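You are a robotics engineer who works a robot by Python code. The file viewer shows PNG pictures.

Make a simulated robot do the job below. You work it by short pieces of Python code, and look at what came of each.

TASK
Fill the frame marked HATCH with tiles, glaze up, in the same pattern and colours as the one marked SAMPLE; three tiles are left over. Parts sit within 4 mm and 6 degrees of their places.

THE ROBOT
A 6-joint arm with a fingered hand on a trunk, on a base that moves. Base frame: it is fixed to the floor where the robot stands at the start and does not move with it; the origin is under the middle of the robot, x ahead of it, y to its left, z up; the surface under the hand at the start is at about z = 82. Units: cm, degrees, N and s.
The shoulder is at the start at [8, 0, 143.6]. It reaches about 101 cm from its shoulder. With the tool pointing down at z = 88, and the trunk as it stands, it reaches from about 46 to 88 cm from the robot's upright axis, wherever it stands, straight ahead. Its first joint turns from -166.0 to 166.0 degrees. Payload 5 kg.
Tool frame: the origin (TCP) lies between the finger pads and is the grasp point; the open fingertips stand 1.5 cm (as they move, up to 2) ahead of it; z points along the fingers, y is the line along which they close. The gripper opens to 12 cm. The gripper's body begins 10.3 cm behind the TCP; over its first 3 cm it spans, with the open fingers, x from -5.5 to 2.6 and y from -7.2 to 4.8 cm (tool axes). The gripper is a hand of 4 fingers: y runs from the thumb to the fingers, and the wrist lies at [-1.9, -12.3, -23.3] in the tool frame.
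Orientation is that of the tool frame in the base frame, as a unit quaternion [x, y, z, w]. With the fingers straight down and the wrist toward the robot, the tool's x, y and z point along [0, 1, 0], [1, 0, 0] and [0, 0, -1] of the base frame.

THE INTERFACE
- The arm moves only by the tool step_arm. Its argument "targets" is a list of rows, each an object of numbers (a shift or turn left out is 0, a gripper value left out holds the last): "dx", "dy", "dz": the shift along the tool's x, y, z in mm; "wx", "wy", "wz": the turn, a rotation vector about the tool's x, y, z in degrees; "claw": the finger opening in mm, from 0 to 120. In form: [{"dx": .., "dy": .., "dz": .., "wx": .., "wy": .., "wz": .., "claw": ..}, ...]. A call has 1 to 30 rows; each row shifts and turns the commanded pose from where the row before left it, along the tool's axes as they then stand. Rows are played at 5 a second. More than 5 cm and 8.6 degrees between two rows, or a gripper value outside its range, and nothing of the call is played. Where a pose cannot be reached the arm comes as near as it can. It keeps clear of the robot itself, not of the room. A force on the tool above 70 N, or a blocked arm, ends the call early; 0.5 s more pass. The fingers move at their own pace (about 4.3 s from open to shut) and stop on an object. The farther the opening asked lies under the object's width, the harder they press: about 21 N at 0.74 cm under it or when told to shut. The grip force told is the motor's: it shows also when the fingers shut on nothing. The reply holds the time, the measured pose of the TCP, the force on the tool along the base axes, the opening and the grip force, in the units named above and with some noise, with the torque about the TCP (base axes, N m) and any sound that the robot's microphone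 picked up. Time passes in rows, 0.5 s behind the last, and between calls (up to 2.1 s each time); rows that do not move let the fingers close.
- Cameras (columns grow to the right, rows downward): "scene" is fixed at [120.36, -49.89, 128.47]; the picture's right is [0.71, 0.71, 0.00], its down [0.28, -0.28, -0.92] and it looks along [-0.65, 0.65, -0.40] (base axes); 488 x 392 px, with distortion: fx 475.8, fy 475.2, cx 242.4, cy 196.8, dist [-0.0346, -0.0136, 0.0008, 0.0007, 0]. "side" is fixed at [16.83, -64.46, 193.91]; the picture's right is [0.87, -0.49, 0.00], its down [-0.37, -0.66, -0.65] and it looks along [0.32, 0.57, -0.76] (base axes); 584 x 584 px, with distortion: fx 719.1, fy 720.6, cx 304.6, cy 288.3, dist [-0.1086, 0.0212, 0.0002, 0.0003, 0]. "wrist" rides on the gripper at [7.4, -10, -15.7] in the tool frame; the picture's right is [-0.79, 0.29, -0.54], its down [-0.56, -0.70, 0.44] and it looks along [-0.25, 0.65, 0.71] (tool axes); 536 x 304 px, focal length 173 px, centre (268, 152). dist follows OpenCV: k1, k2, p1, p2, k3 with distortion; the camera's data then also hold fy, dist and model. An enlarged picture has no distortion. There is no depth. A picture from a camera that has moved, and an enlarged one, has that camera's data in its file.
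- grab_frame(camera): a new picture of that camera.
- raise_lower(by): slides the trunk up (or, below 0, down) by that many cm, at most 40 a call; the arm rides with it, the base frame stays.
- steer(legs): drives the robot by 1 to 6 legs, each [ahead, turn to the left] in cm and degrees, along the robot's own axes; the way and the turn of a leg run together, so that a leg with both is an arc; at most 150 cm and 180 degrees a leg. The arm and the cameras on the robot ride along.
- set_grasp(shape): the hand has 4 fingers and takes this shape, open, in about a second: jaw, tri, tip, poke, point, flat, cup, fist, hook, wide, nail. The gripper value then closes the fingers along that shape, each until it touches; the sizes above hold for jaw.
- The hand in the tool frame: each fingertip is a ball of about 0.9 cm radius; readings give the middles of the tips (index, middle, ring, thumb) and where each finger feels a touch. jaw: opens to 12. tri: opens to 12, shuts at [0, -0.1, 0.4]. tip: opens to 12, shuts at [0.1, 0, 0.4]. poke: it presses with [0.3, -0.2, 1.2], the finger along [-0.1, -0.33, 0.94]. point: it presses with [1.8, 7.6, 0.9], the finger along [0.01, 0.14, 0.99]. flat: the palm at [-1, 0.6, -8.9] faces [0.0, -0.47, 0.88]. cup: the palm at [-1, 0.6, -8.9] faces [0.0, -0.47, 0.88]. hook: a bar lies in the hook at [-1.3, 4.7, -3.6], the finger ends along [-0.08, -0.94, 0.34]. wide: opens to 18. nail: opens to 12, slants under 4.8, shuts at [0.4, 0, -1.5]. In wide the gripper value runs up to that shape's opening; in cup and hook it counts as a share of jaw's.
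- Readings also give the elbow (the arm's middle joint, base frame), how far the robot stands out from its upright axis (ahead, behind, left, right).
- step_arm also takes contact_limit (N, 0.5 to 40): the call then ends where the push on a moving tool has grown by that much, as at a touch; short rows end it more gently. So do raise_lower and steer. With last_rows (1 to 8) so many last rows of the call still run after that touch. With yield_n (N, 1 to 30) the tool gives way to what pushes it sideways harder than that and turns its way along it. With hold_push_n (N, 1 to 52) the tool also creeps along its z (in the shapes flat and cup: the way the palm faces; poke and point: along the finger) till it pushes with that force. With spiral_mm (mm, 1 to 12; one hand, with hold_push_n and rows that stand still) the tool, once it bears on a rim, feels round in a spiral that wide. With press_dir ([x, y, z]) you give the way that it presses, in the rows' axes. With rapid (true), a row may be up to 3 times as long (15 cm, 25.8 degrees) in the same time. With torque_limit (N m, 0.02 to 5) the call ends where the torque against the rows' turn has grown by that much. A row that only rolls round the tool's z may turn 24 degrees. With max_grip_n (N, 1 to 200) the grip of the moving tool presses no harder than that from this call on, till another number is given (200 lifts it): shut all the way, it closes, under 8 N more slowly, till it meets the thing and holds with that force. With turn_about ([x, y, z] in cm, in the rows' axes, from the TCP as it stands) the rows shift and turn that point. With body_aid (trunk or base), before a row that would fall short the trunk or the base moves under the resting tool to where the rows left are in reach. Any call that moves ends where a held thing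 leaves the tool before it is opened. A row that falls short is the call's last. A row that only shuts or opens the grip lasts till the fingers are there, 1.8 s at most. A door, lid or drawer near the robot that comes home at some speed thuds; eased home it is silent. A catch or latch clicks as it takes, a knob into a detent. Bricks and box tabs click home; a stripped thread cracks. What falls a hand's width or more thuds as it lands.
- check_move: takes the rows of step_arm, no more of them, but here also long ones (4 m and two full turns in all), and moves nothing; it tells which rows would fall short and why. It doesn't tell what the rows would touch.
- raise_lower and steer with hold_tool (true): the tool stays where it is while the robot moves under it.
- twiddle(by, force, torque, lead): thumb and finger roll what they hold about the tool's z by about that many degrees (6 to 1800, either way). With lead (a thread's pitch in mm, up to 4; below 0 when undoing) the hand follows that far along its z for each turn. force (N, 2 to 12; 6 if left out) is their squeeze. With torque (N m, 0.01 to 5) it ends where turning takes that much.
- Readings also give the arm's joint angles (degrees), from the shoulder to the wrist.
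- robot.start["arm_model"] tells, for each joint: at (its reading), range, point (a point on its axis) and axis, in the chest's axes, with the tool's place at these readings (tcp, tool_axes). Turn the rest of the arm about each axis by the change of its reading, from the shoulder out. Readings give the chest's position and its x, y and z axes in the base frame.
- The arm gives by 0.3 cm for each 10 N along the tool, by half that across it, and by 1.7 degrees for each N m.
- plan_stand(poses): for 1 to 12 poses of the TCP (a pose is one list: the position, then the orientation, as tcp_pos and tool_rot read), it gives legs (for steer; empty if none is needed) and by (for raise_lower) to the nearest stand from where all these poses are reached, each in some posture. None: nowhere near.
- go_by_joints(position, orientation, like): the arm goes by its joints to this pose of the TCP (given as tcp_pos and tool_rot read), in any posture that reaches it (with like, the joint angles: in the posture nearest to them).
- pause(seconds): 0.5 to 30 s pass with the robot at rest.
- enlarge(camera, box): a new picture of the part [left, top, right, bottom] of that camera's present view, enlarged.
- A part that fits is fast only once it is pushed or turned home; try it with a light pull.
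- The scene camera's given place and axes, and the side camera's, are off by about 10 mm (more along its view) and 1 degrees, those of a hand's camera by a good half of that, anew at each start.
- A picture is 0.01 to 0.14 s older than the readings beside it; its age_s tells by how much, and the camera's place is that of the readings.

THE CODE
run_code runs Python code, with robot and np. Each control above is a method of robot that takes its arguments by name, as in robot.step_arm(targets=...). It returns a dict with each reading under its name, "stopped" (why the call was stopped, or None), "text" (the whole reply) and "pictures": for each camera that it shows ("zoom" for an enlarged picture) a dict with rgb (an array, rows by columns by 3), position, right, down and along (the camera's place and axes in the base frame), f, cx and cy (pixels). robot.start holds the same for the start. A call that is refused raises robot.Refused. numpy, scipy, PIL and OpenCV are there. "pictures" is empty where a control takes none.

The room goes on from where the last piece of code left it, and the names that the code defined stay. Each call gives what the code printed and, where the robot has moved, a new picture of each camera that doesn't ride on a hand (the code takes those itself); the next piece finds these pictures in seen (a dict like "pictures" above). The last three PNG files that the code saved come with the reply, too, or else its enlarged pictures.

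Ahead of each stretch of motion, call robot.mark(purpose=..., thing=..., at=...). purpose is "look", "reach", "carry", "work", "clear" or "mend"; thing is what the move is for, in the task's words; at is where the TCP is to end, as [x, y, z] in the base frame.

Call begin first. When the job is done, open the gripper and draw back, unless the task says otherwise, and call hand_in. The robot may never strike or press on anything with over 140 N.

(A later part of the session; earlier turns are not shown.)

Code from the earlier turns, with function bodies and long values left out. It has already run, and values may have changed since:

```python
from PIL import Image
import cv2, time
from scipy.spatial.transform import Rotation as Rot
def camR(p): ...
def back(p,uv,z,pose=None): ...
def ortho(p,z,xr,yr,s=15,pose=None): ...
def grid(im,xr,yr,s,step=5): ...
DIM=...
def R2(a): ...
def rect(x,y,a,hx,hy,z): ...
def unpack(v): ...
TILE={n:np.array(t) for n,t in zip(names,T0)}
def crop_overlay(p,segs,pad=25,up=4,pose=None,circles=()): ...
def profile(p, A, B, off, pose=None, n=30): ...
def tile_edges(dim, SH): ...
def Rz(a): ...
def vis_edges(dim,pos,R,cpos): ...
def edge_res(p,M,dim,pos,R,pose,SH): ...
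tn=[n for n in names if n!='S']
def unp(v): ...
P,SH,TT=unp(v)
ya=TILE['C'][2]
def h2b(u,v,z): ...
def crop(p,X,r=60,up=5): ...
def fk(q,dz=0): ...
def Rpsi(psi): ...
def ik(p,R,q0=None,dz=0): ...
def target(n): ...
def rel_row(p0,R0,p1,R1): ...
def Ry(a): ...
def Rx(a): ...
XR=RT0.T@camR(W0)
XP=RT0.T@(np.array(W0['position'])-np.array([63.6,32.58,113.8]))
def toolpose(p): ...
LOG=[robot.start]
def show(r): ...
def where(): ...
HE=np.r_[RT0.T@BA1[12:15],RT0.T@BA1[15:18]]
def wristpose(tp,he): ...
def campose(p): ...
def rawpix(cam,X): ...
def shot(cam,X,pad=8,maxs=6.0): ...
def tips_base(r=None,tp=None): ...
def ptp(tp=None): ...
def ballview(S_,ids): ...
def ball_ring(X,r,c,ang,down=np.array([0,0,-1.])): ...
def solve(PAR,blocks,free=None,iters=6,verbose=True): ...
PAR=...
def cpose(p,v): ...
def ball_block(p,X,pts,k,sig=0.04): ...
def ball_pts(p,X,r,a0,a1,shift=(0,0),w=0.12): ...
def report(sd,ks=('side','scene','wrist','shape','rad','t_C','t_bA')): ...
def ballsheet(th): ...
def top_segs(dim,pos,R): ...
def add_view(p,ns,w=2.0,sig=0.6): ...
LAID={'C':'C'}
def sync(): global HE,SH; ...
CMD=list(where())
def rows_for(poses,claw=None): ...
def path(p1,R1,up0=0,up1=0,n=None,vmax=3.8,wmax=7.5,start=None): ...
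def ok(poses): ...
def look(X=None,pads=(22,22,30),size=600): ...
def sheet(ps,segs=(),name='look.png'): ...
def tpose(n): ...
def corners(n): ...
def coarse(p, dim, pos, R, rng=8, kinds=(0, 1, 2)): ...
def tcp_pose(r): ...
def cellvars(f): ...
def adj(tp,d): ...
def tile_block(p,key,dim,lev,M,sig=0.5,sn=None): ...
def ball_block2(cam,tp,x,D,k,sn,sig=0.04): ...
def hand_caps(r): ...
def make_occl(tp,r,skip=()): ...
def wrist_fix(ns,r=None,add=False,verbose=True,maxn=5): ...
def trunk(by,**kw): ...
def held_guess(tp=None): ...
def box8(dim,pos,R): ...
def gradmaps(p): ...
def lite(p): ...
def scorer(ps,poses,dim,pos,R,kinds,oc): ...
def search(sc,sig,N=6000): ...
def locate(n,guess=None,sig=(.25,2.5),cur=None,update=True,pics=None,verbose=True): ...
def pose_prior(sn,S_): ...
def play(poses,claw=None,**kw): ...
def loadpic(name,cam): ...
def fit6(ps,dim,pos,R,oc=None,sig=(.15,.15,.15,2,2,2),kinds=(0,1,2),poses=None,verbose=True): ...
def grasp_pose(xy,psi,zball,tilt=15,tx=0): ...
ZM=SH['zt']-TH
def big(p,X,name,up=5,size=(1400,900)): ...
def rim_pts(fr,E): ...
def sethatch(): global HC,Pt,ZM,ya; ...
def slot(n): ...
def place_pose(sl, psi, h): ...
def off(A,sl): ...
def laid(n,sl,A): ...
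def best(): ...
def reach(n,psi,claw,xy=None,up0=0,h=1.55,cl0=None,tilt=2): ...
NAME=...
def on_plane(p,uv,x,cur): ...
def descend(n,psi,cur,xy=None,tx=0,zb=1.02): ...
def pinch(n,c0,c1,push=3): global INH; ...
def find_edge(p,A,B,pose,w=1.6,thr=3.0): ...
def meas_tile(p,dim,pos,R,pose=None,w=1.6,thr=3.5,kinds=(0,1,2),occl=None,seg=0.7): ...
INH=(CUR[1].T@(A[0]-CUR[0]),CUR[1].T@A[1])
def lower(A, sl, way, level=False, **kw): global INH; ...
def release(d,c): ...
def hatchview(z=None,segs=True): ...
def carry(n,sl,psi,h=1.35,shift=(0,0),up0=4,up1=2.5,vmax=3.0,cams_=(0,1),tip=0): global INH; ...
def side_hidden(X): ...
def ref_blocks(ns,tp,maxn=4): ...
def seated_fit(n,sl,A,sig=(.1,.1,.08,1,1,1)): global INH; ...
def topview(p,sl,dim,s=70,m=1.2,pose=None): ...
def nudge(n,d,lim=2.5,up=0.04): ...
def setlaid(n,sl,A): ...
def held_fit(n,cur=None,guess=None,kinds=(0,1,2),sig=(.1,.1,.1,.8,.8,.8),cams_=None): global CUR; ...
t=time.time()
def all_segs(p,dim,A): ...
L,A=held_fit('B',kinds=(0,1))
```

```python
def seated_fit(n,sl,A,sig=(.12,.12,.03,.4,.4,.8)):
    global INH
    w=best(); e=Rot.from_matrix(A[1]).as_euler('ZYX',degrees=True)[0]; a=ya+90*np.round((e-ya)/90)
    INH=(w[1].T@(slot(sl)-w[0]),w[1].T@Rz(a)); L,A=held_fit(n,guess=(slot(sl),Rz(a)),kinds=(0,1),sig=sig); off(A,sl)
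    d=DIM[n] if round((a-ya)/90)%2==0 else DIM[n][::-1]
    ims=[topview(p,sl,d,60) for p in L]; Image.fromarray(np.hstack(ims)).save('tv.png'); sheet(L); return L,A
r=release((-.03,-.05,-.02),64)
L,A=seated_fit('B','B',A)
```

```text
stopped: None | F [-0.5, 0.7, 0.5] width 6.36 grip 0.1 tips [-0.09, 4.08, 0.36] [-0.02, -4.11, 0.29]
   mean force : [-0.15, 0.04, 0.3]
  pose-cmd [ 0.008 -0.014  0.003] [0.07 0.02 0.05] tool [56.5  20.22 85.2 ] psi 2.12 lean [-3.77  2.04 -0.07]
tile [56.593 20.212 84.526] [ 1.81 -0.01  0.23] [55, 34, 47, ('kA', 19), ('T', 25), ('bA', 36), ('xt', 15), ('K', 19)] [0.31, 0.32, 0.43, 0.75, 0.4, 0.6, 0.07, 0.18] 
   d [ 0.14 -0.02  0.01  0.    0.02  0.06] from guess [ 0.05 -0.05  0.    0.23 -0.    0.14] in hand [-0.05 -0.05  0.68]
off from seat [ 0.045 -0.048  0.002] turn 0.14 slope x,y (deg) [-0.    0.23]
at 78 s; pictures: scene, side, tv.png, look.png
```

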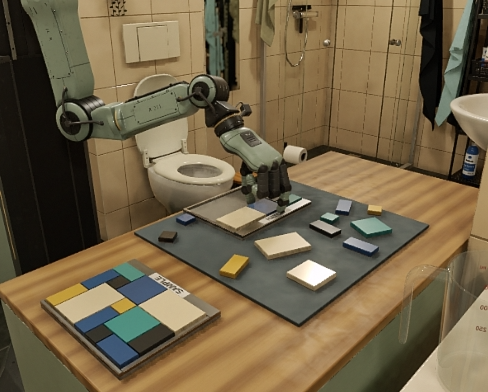

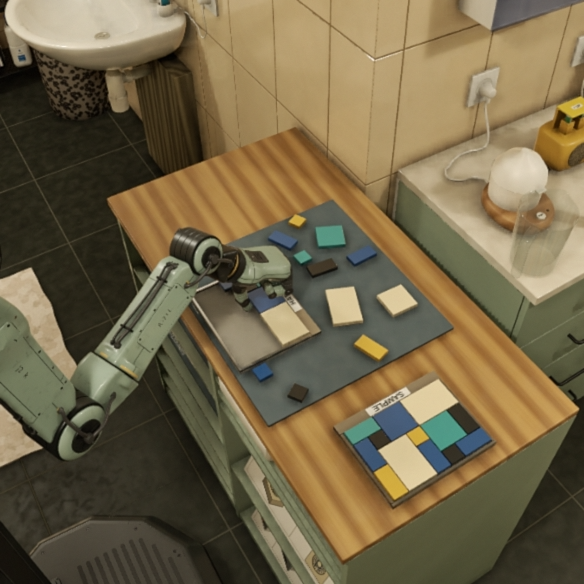

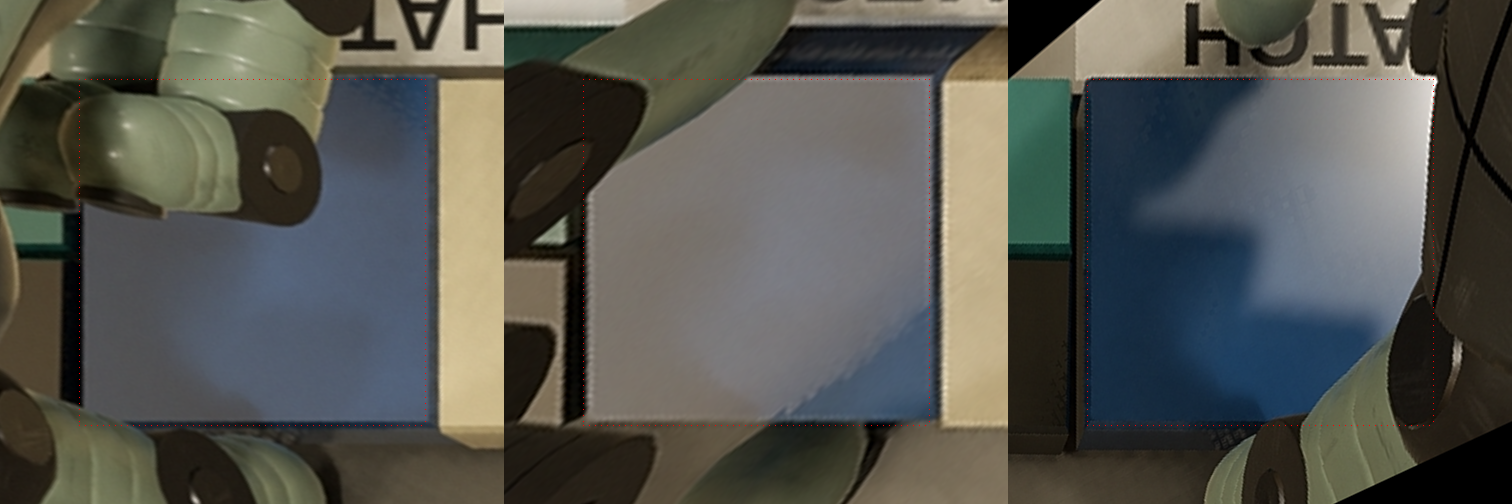

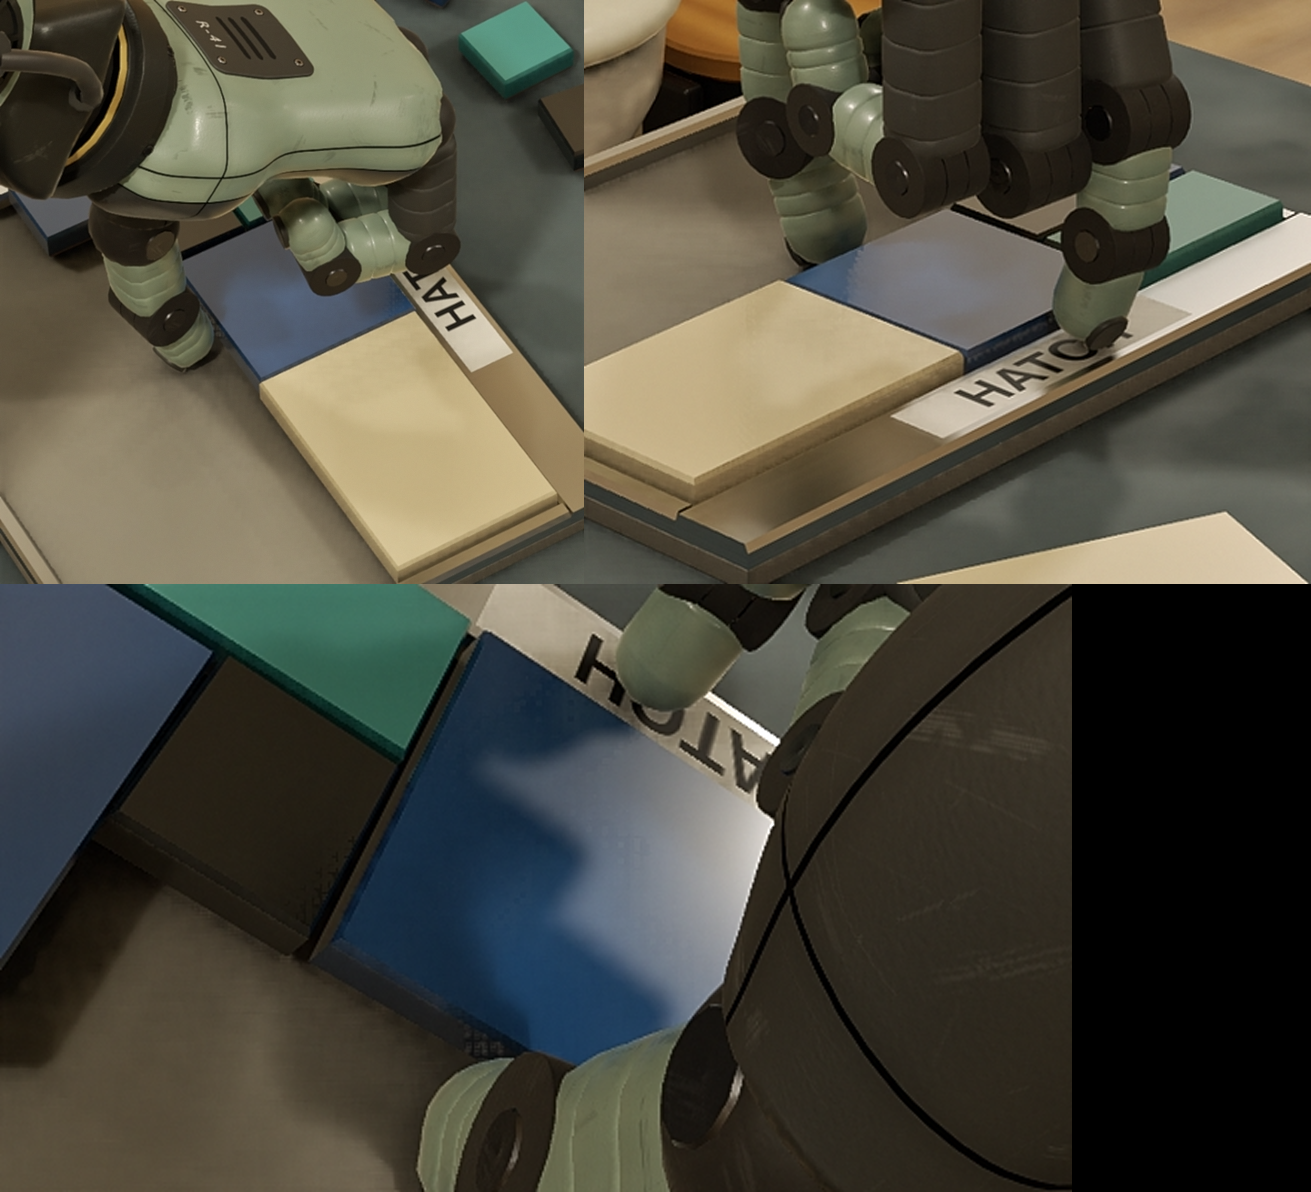

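```python
setlaid('B','B',A)
robot.mark(purpose='clear',thing=NAME['B'],at=[float(v) for v in (CMD[0]+[0,0,3.5]).round(1)])
r=trunk(3.5)
g=reach('y',TILE['y'][2],38)
cur=wrist_fix(tn,add=False)
r=descend('y',TILE['y'][2],cur,tx=-0.7,zb=1.02)
L,A=pinch('y',38,16); sheet(L,top_segs(DIM['y'],*A))
```

```text
stopped None F [0.6, 0.2, -0.1] width 6.36 grip 0.1 None [-0.09, 4.08, 0.36] [-0.02, -4.11, 0.29] pose-cmd [-0.04 -0.06 -0.02]
stopped: None | F [0.4, 0.1, -0.1] width 3.59 grip 0.0 tips [0.0, 2.79, 0.51] [-0.03, -2.96, 0.36]
  pose-cmd [ 0.081 -0.01  -0.013] [ 0.22  0.14 -0.07] tool [73.41 37.01 85.85] psi 28.25 lean [0.02 2.26 0.  ]
y [ 3. -6.] 2.3 15; bB [ 2.5 -6.5] 2.1 42; bC [ 0.5 -3. ] 2.8 36; n 105 mad 0.38 step 0.0001
d [-0.098 -0.05  -0.036 -0.072  0.039  0.12 ] +- [0.004 0.003 0.011 0.035 0.049 0.019] tcp read [73.41, 37.01, 85.85] true-cmd [0.033 0.118 0.055]
tool [73.363 37.139 85.918] psi 28.40 lean [0.05 2.22 0.  ]
stopped: None | F [-0.7, -0.3, 1.4] width 3.6 grip 0.0 tips [0.0, 2.79, 0.51] [-0.03, -2.96, 0.36]
   touch : [None, None, None, [0.45, -3.45, 1.47]]
  pose-cmd [-0.165 -0.058 -0.034] [-0.07 -0.07 -0.09] tool [73.16 36.96 84.3 ] psi 28.24 lean [-0.73  1.91 -0.01]
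stopped: None | F [-1.2, 0.3, 1.7] width 2.08 grip 15.7 tips [0.05, 1.78, 0.52] [0.03, -2.34, 0.43]
   mean force : [-1.06, -0.58, 2.88]
   touch : [[0.09, 1.26, 0.69], None, None, [-0.02, -1.78, 0.59]]
  pose-cmd [-0.195 -0.098 -0.014] [-0.07 -0.07 -0.09] tool [73.13 36.92 84.32] psi 28.24 lean [-0.73  1.91 -0.01]
tile [73.049 36.844 83.914] [30.07 -0.35  0.15] [25, 24, 26, ('bB', 35), ('bC', 27)] [0.47, 0.19, 0.18, 0.4, 0.28] 
   d [-0.08 -0.03  0.06 -0.03  0.04 -0.03] from guess [-0.2  -0.17 -0.09  0.32 -0.27  1.76] in hand [-0.04 -0.21  0.51]
in hand [-0.03 -0.2   0.43] shift [-0.2  -0.15  0.  ]
at 85 s; pictures: scene, side, look.png
```

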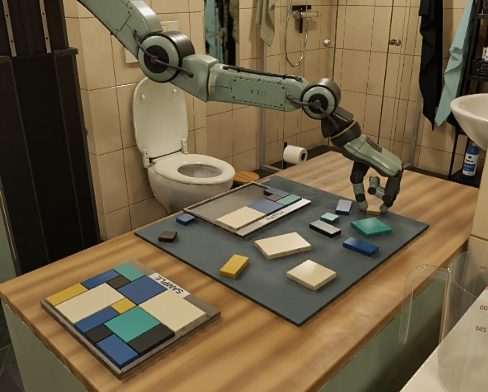

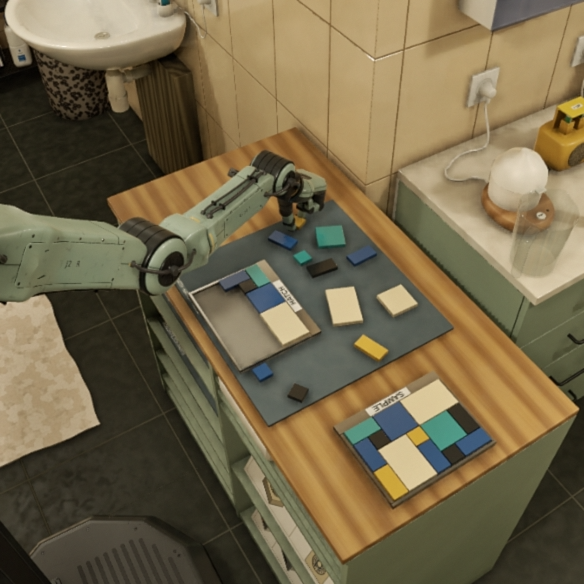

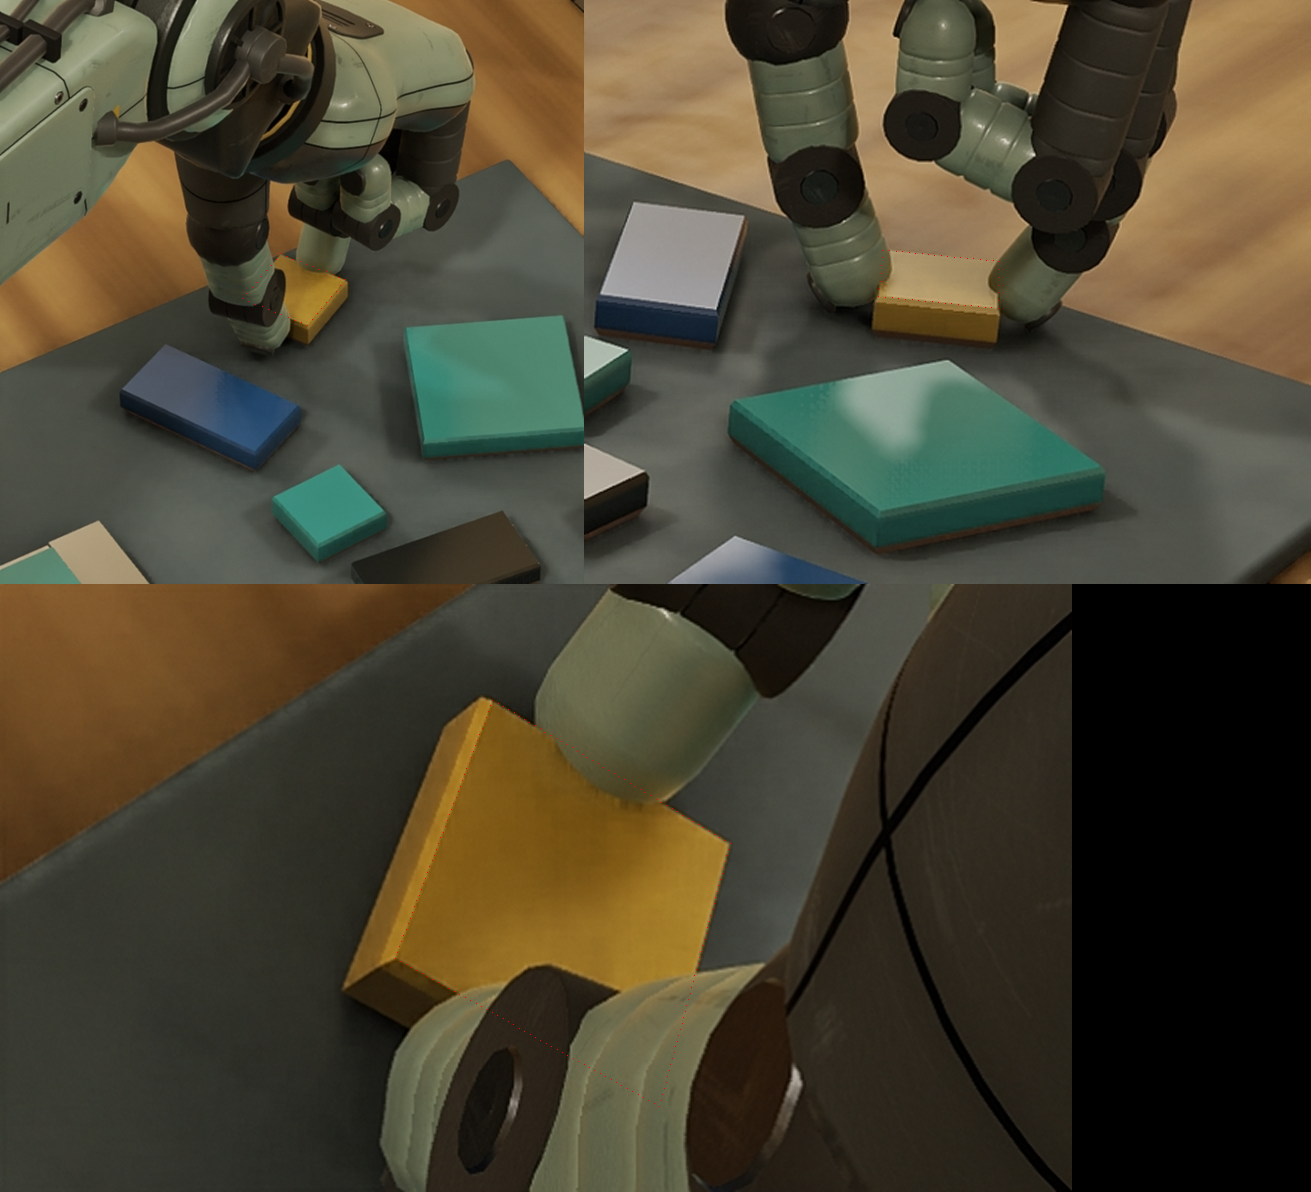

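```python
def carry(n,sl,psi,h=1.35,shift=(0,0),up0=4,up1=2.5,vmax=3.0,tip=0,claw=None):
    global INH
    INH=(CUR[1].T@(A[0]-CUR[0]),CUR[1].T@A[1]); CMD[:]=list(CUR)
    g=place_pose(sl,psi,h); R=g[1]@Rx(tip); g=(g[0]+g[1]@INH[0]-R@INH[0]+Rz(ya)@np.r_[shift,0],R)
    robot.mark(purpose='carry',thing=NAME[n],at=[float(v) for v in place_pose(sl,psi,0)[0].round(1)])
    ps=[(CMD[0]+[0,0,z],CMD[1]) for z in(.12,.4,.85)]
    ps+=path(*g,up0=up0,up1=up1,vmax=vmax,wmax=7,start=ps[-1]); ok(ps+[(g[0]-[0,0,h],g[1])])
    print(len(ps),'rows; z',[round(float(p[0][2]),1) for p in ps])
    r=play(ps,claw=claw)
    if r['stopped']: raise Exception(r['stopped'])
    L,A_=held_fit(n); off(A_,sl); sheet(L,top_segs(DIM[n],*A_)); return L,A_
L,A=carry('y','y',91,h=1.45,shift=(-.1,0),claw=11)
```

```text
17 rows; z [84.5, 84.8, 85.3, 85.6, 86.4, 87.1, 87.6, 88.0, 88.2, 88.3, 88.3, 88.2, 88.0, 87.7, 87.3, 86.8, 86.5]
stopped: None | F [-0.8, 0.3, -0.7] width 1.95 grip 20.9 tips [0.05, 1.78, 0.52] [0.09, -2.2, 0.43]
   touch : [[0.1, 1.29, 0.66], None, None, [0.1, -1.57, 0.66]]
  pose-cmd [ 0.004  0.004 -0.034] [-0.19 -0.03  0.29] tool [51.96 18.83 86.45] psi 90.23 lean [-0.23  1.72 -0.  ]
tile [51.975 18.636 85.811] [90.41  0.98  0.39] [32, 19] [0.23, 0.26] 
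   d [-0.    0.03  0.06  0.01 -0.11  0.02] from guess [-0.03  0.02 -0.09 -0.78  0.29 -1.53] in hand [ 0.01 -0.18  0.59]
off from seat [-0.105  0.012  1.287] turn -1.26 slope x,y (deg) [-0.38 -0.98]
at 88 s; pictures: scene, side, look.png
```

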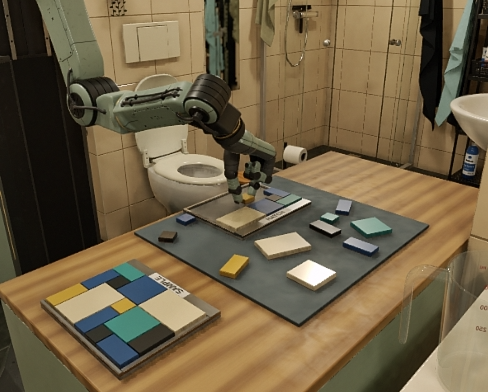

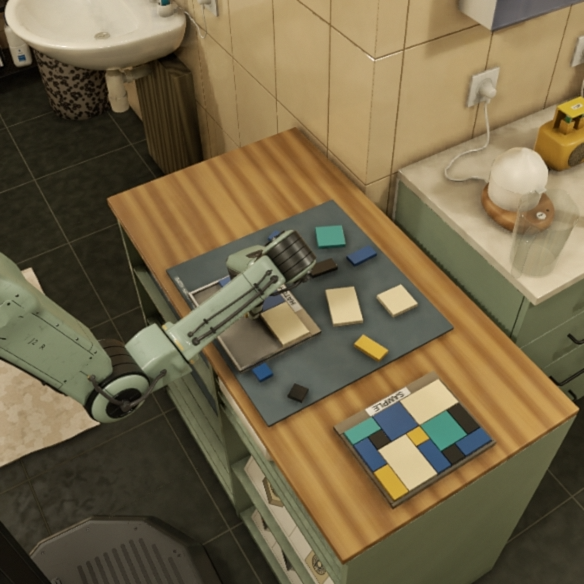

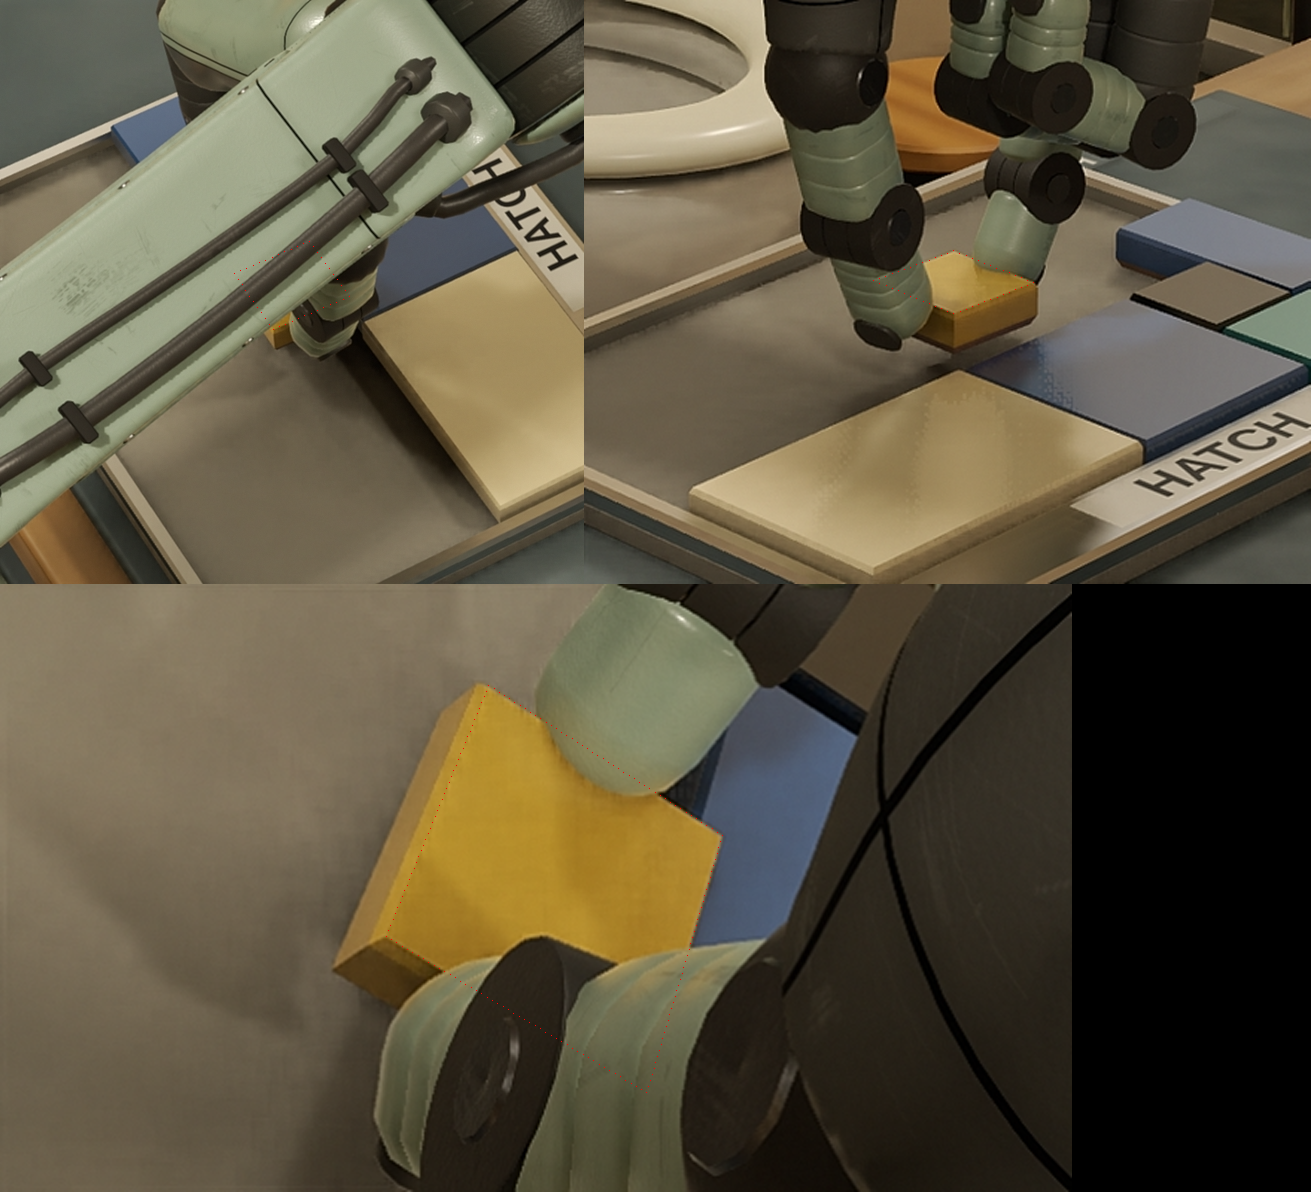

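```python
def ov(p,segs,nm,up=4,pad=8):
    im=crop_overlay(p,segs,pad=pad,up=up); m=(im==[255,0,0]).all(-1); im[cv2.dilate(m.astype(np.uint8),np.ones((2,2)))>0]=(255,0,0); Image.fromarray(im).save(nm+'.png')
ov(L[0],all_segs(L[0],DIM['y'],A),'p1',7)
def fixp(p):
    c,Rc=CUR[0]+CUR[1]@XP,CUR[1]@XR; p=dict(p,position=c,right=Rc[:,0],down=Rc[:,1],along=Rc[:,2]); p.pop('tp',None); return p
segs=[rim_pts(PAR['frame'],[(1,o,5),(1,o,10.5)]) for o in(0,1)]+[rim_pts(PAR['frame'],[(2,o,-7.5),(2,o,-3)]) for o in(0,1)]
p=fixp(shot('wrist',np.vstack(segs),pad=4)); ov(p,segs,'p2',4,14)
```

```text
at 88 s; pictures: p1.png, p2.png
```

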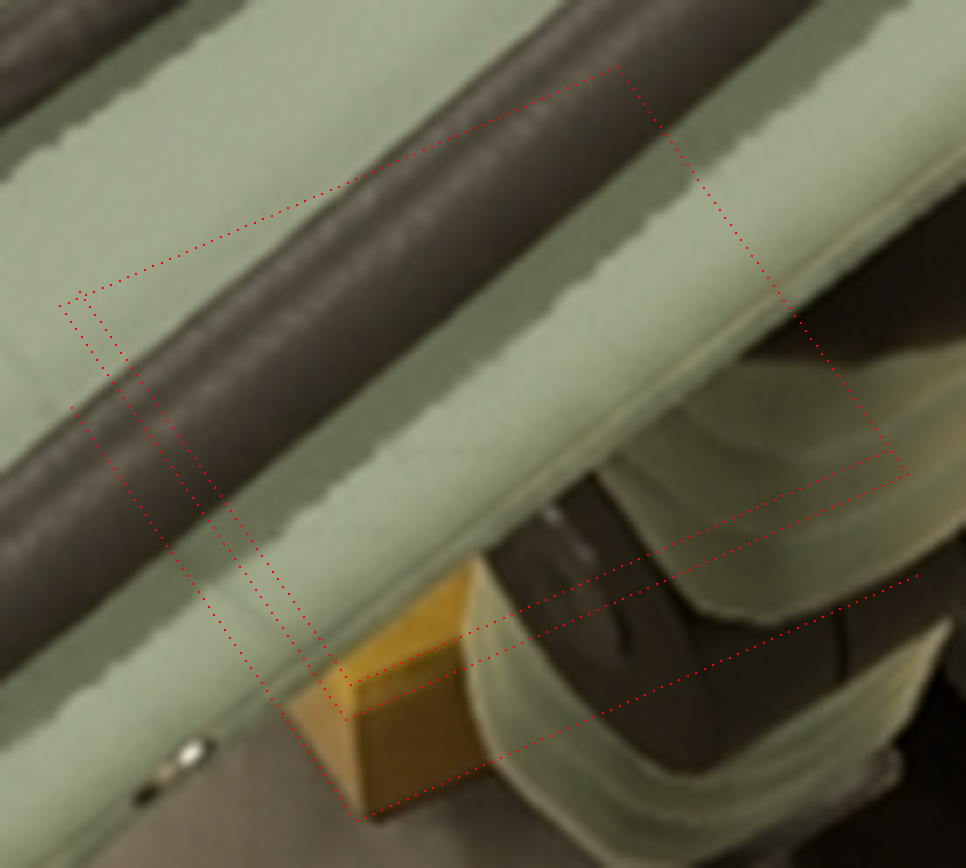

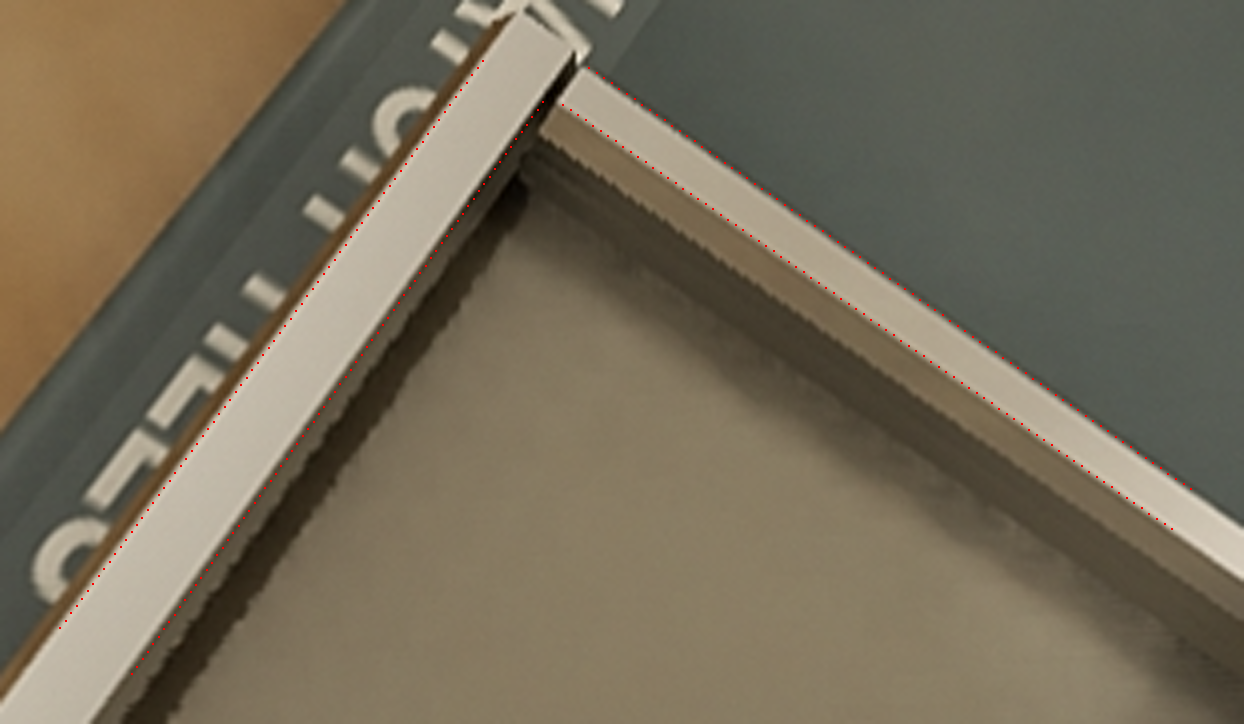

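```python
r=lower(A,'y',[(-.06,0,1.0),(-.06,0,.45),(-.02,0,.12),(0.02,0,-.01)],level=True,contact_limit=5)
L,A=held_fit('y'); off(A,'y'); sheet(L,top_segs(DIM['y'],*A)); ov(L[0],all_segs(L[0],DIM['y'],A),'p1',6)
```

```text
off from seat [-0.105  0.012  1.287] turn -1.26 slope x,y (deg) [-0.38 -0.98]
stopped: None | F [0.1, 0.5, -0.4] width 1.95 grip 21.2 tips [0.05, 1.78, 0.52] [0.09, -2.2, 0.43]
   touch : [[0.15, 1.27, 0.68], None, None, [0.09, -1.57, 0.74]]
  pose-cmd [ 0.037 -0.056 -0.024] [ 0.09  0.15 -0.33] tool [52.16 18.74 85.08] psi 91.13 lean [-1.28  1.59 -0.02]
tile [52.104 18.602 84.53 ] [91.5  -0.39 -0.21] [25, 22] [0.67, 0.17] 
   d [-0.01 -0.1  -0.02 -0.04  0.01 -0.02] from guess [-0.02 -0.02  0.02  0.27 -0.33  0.14] in hand [ 0.01 -0.18  0.58]
off from seat [ 0.024 -0.025  0.006] turn -0.17 slope x,y (deg) [0.2 0.4]
at 89 s; pictures: scene, side, look.png, p1.png
```

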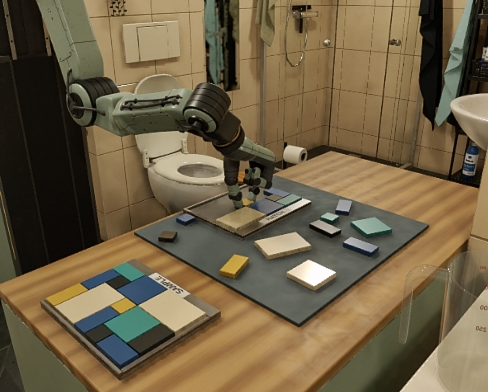

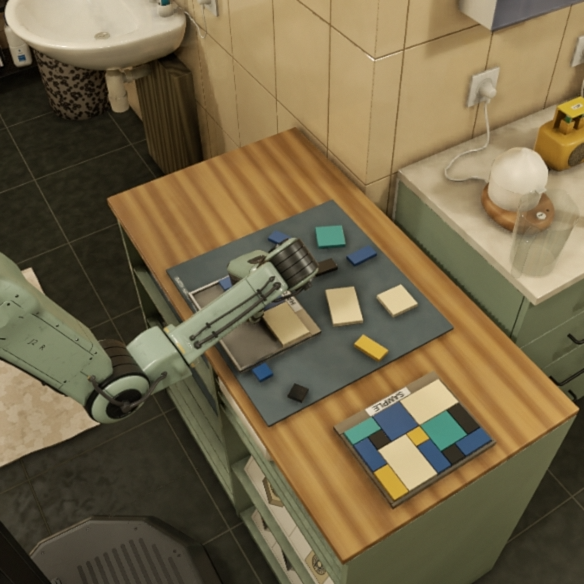

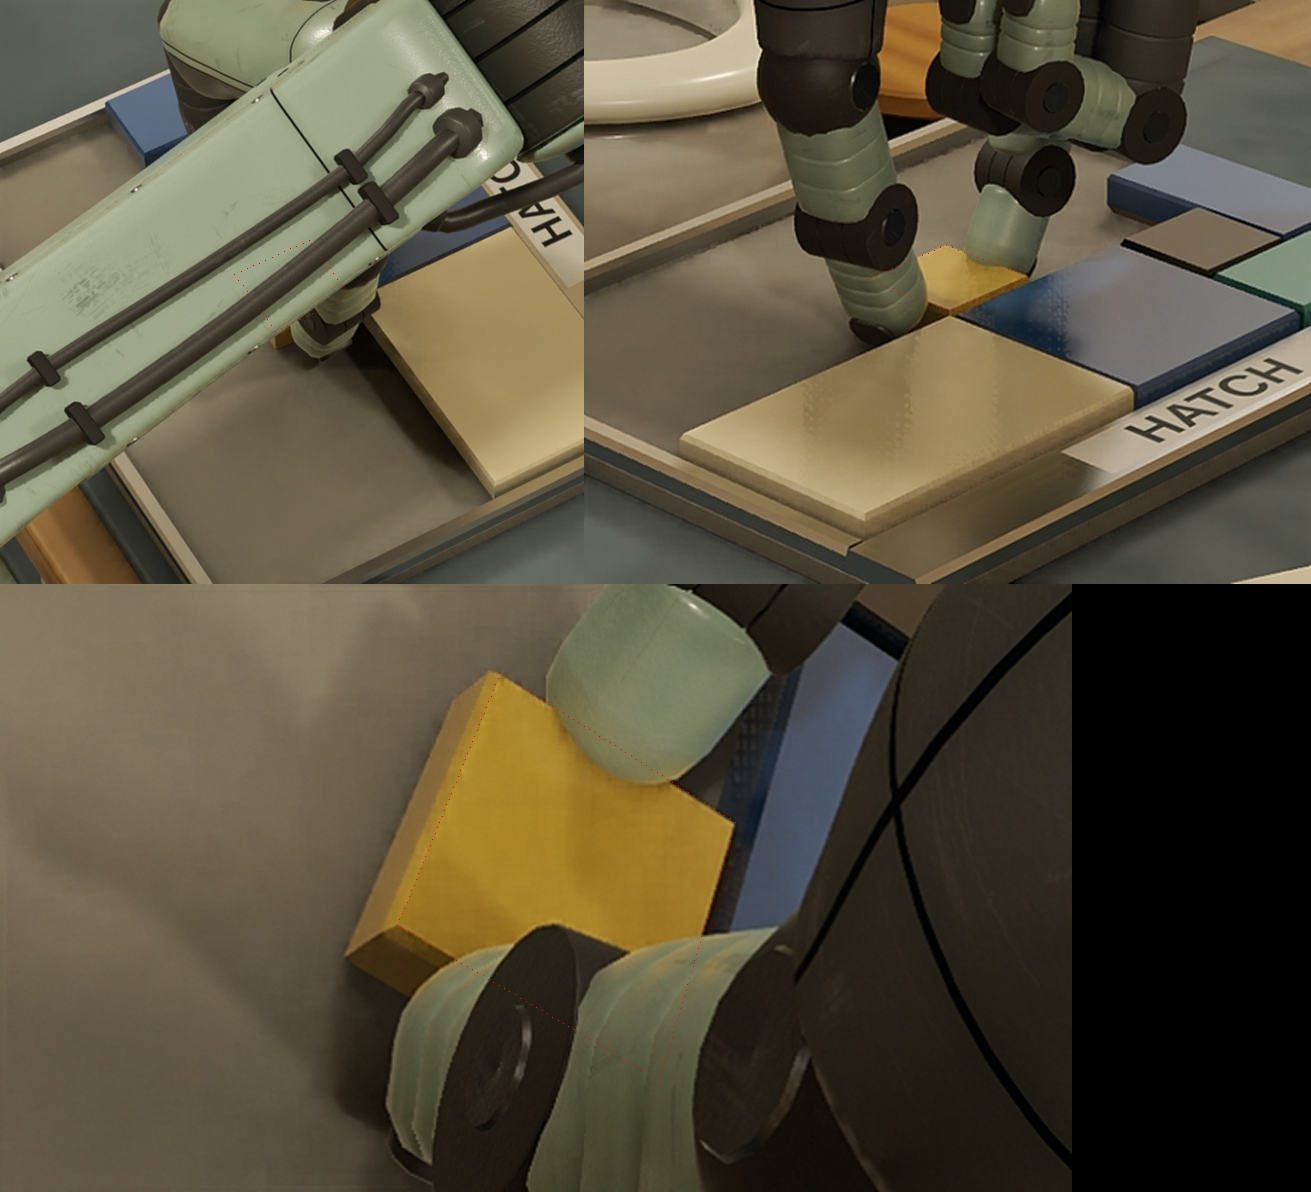

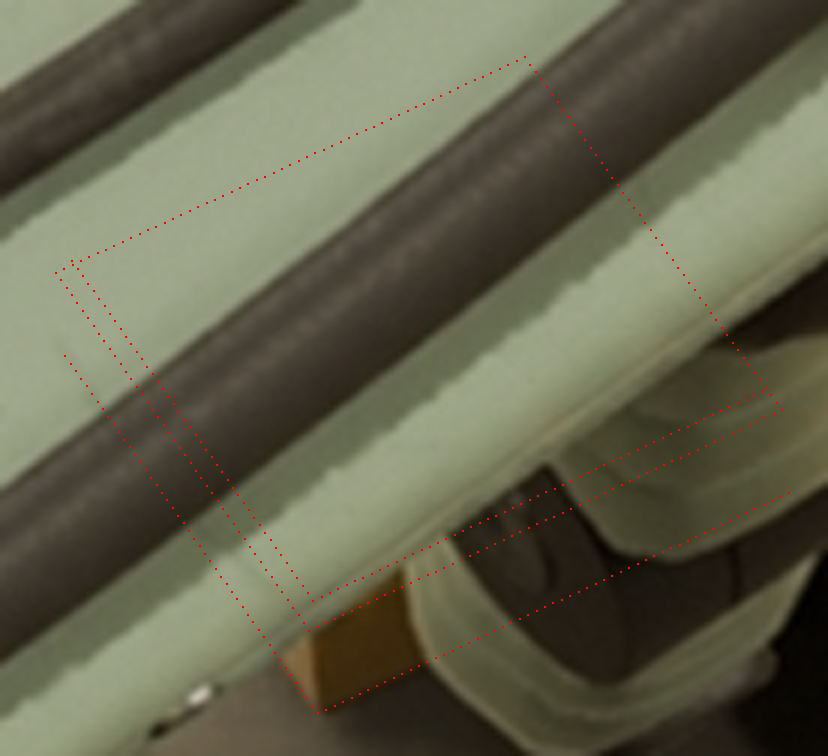

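```python
def release(d,c):
    g=(CMD[0]+Rz(ya)@np.array(d,float),CMD[1])
    return play([g,g,g],claw=[None,c,c]) if np.any(d) else play([g,g],claw=c)
r=release((0,0.01,-.03),36)
L,A=seated_fit('y','y',A)
```

```text
stopped: None | F [0.5, -0.6, -0.7] width 3.55 grip 0.0 tips [0.03, 2.77, 0.48] [0.0, -2.87, 0.43]
   mean force : [-0.02, -0.12, -0.36]
  pose-cmd [ 0.048 -0.066 -0.004] [ 0.09  0.15 -0.33] tool [52.17 18.74 85.07] psi 91.13 lean [-1.28  1.59 -0.02]
tile [52.142 18.57  84.541] [90.72 -0.3   0.04] [24, 25, ('bC', 15)] [0.23, 0.25, 0.17] 
   d [ 0.03 -0.14  0.   -0.05  0.1  -0.12] from guess [ 0.06 -0.06  0.02  0.29  0.05 -0.95] in hand [ 0.02 -0.18  0.57]
off from seat [ 0.061 -0.058  0.017] turn -0.95 slope x,y (deg) [-0.05  0.29]
at 91 s; pictures: scene, side, tv.png, look.png
```

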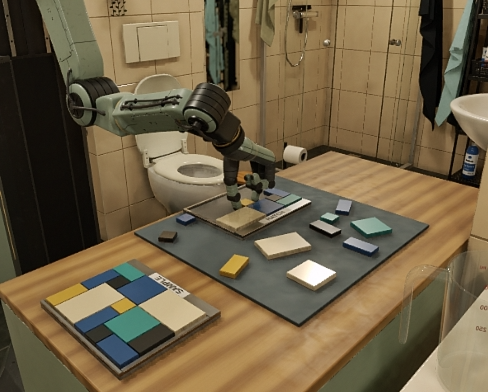

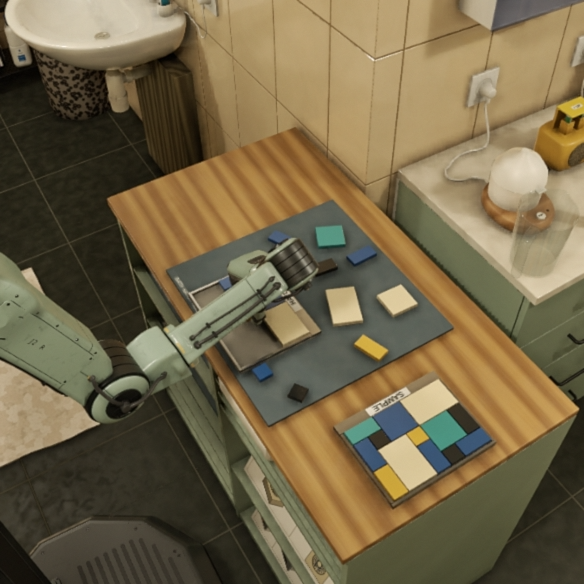

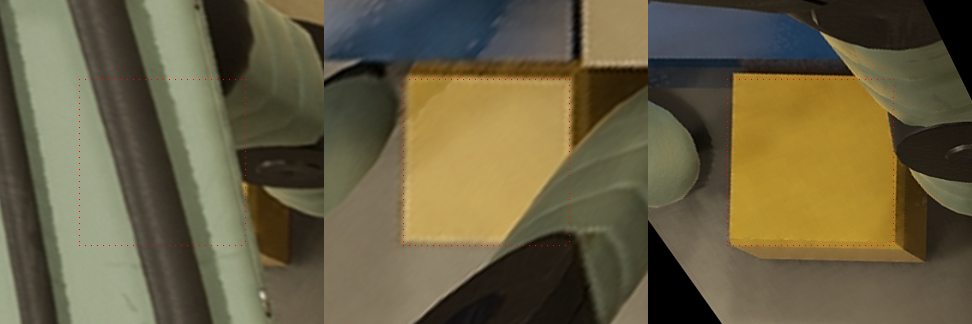

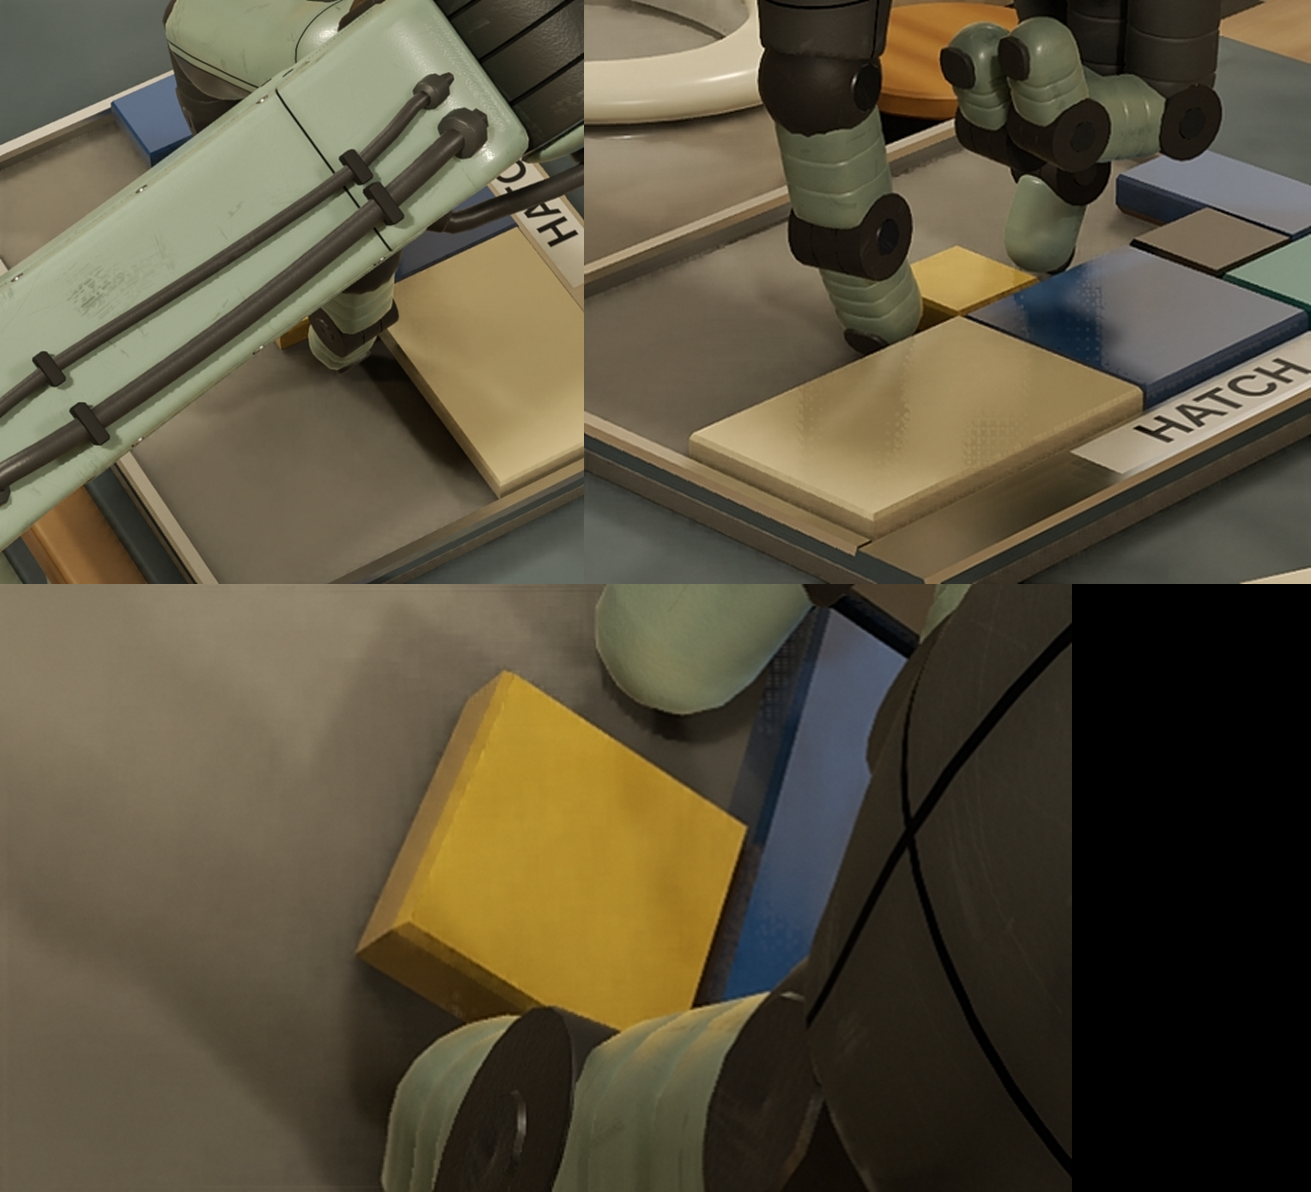

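```python
setlaid('y','y',A)
def release(n,d,c):
    g=(CMD[0]+Rz(ya)@np.array(d,float),CMD[1])
    robot.mark(purpose='clear',thing=NAME[n],at=[float(v) for v in g[0].round(1)])
    return play([g,g,g],claw=[None,c,c]) if np.any(d) else play([g,g],claw=c)
def reach(n,psi,claw,xy=None,h=1.55,back=(0,0),tx=-.6):
    xy=TILE[n][:2] if xy is None else xy
    CMD[:]=list(CUR); g=grasp_pose(xy,psi,ZM+1.0,tilt=2,tx=tx); b=Rz(ya)@np.r_[back,0]
    ps=[(CMD[0]+b+[0,0,z],CMD[1]) for z in((.5,1.4) if not np.any(back) else (.15,.7,1.5))]; k=len(ps)
    ps+=path(g[0]+[0,0,h],g[1],up0=2.5,up1=3,start=ps[-1]); ok(ps+[g])
    robot.mark(purpose='reach',thing=NAME[n],at=[float(v) for v in g[0].round(1)])
    print(len(ps),'rows; z',[round(float(p[0][2]),1) for p in ps])
    r=play(ps,claw=[None]*k+[claw]*(len(ps)-k)); return g
def pick(n,psi,c0,c1,xy=None,back=(0,0),tx=-.6,relocate=()):
    reach(n,psi,c0,xy,back=back,tx=tx)
    for m in relocate:
        if not side_hidden(tpose(m)[0]): locate(m,sig=(.04,.5)); off(tpose(m),LAID[m])
    cur=wrist_fix(tn)
    r=descend(n,psi,cur,xy=xy,tx=tx,zb=1.02 if c0<50 else 1.0)
    if r['stopped'] and r['tcp_pos'][2]>84.6: raise Exception('early touch')
    L,A=pinch(n,c0,c1); sheet(L,top_segs(DIM[n],*A)); return L,A
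L,A=pick('bB',TILE['bB'][2],38,11,relocate=['y'])
```

```text
14 rows; z [85.6, 86.5, 86.9, 87.4, 87.8, 88.1, 88.3, 88.3, 88.1, 87.9, 87.5, 86.9, 86.2, 85.9]
stopped: None | F [-0.2, 0.8, -0.3] width 3.64 grip 0.1 tips [0.1, 2.81, 0.47] [0.01, -3.04, 0.37]
  pose-cmd [-0.06  -0.087  0.026] [-0.22 -0.03  0.35] tool [67.7  33.43 85.89] psi 27.47 lean [-0.52  1.79 -0.01]
y at [52.109 18.602 90.612] +- [0.004 0.005 0.265] moved [-0.03  0.03 -0.1 ] [24, 24] [0.26, 0.12]
off from seat [ 0.029 -0.026  0.   ] turn -1.06 slope x,y (deg) [-0. -0.]
xc [-1.5 -2. ] 3.4 32; n 44 mad 0.24 step 0.0
d [-0.088 -0.002 -0.002 -0.104  0.018  0.033] +- [0.041 0.037 0.031 0.051 0.05  0.049] tcp read [67.7, 33.43, 85.89] true-cmd [ 0.079  0.022 -0.004]
tool [67.839 33.54  85.86 ] psi 27.52 lean [-0.59  1.89 -0.01]
stopped: None | F [0.2, -0.9, -0.3] width 3.64 grip 0.1 tips [0.1, 2.81, 0.47] [0.01, -3.04, 0.37]
  pose-cmd [0.05  0.033 0.036] [ 0.31  0.19 -0.06] tool [67.81 33.55 84.37] psi 27.06 lean [-0.57  2.36 -0.01]
stopped: None | F [-0.4, -0.9, 4.1] width 2.15 grip 21.0 tips [0.09, 1.8, 0.47] [0.04, -2.34, 0.28]
   mean force : [-0.9, -0.38, 2.81]
   touch : [[0.06, 1.31, 0.59], None, None, [0.03, -1.56, 0.63]]
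  pose-cmd [-0.11   0.013 -0.004] [ 0.31  0.19 -0.06] tool [67.65 33.53 84.33] psi 27.06 lean [-0.57  2.36 -0.01]
tile [67.515 33.46  83.908] [28.19 -0.55  0.03] [38, 32, 35] [0.39, 0.35, 0.18] 
   d [ 0.06 -0.17 -0.01 -0.02  0.03  0.03] from guess [-0.17 -0.01 -0.    0.3  -0.5   1.02] in hand [-0.06 -0.22  0.43]
in hand [-0.13 -0.2   0.42] shift [-0.17 -0.04 -0.01]
at 97 s; pictures: scene, side, look.png
```

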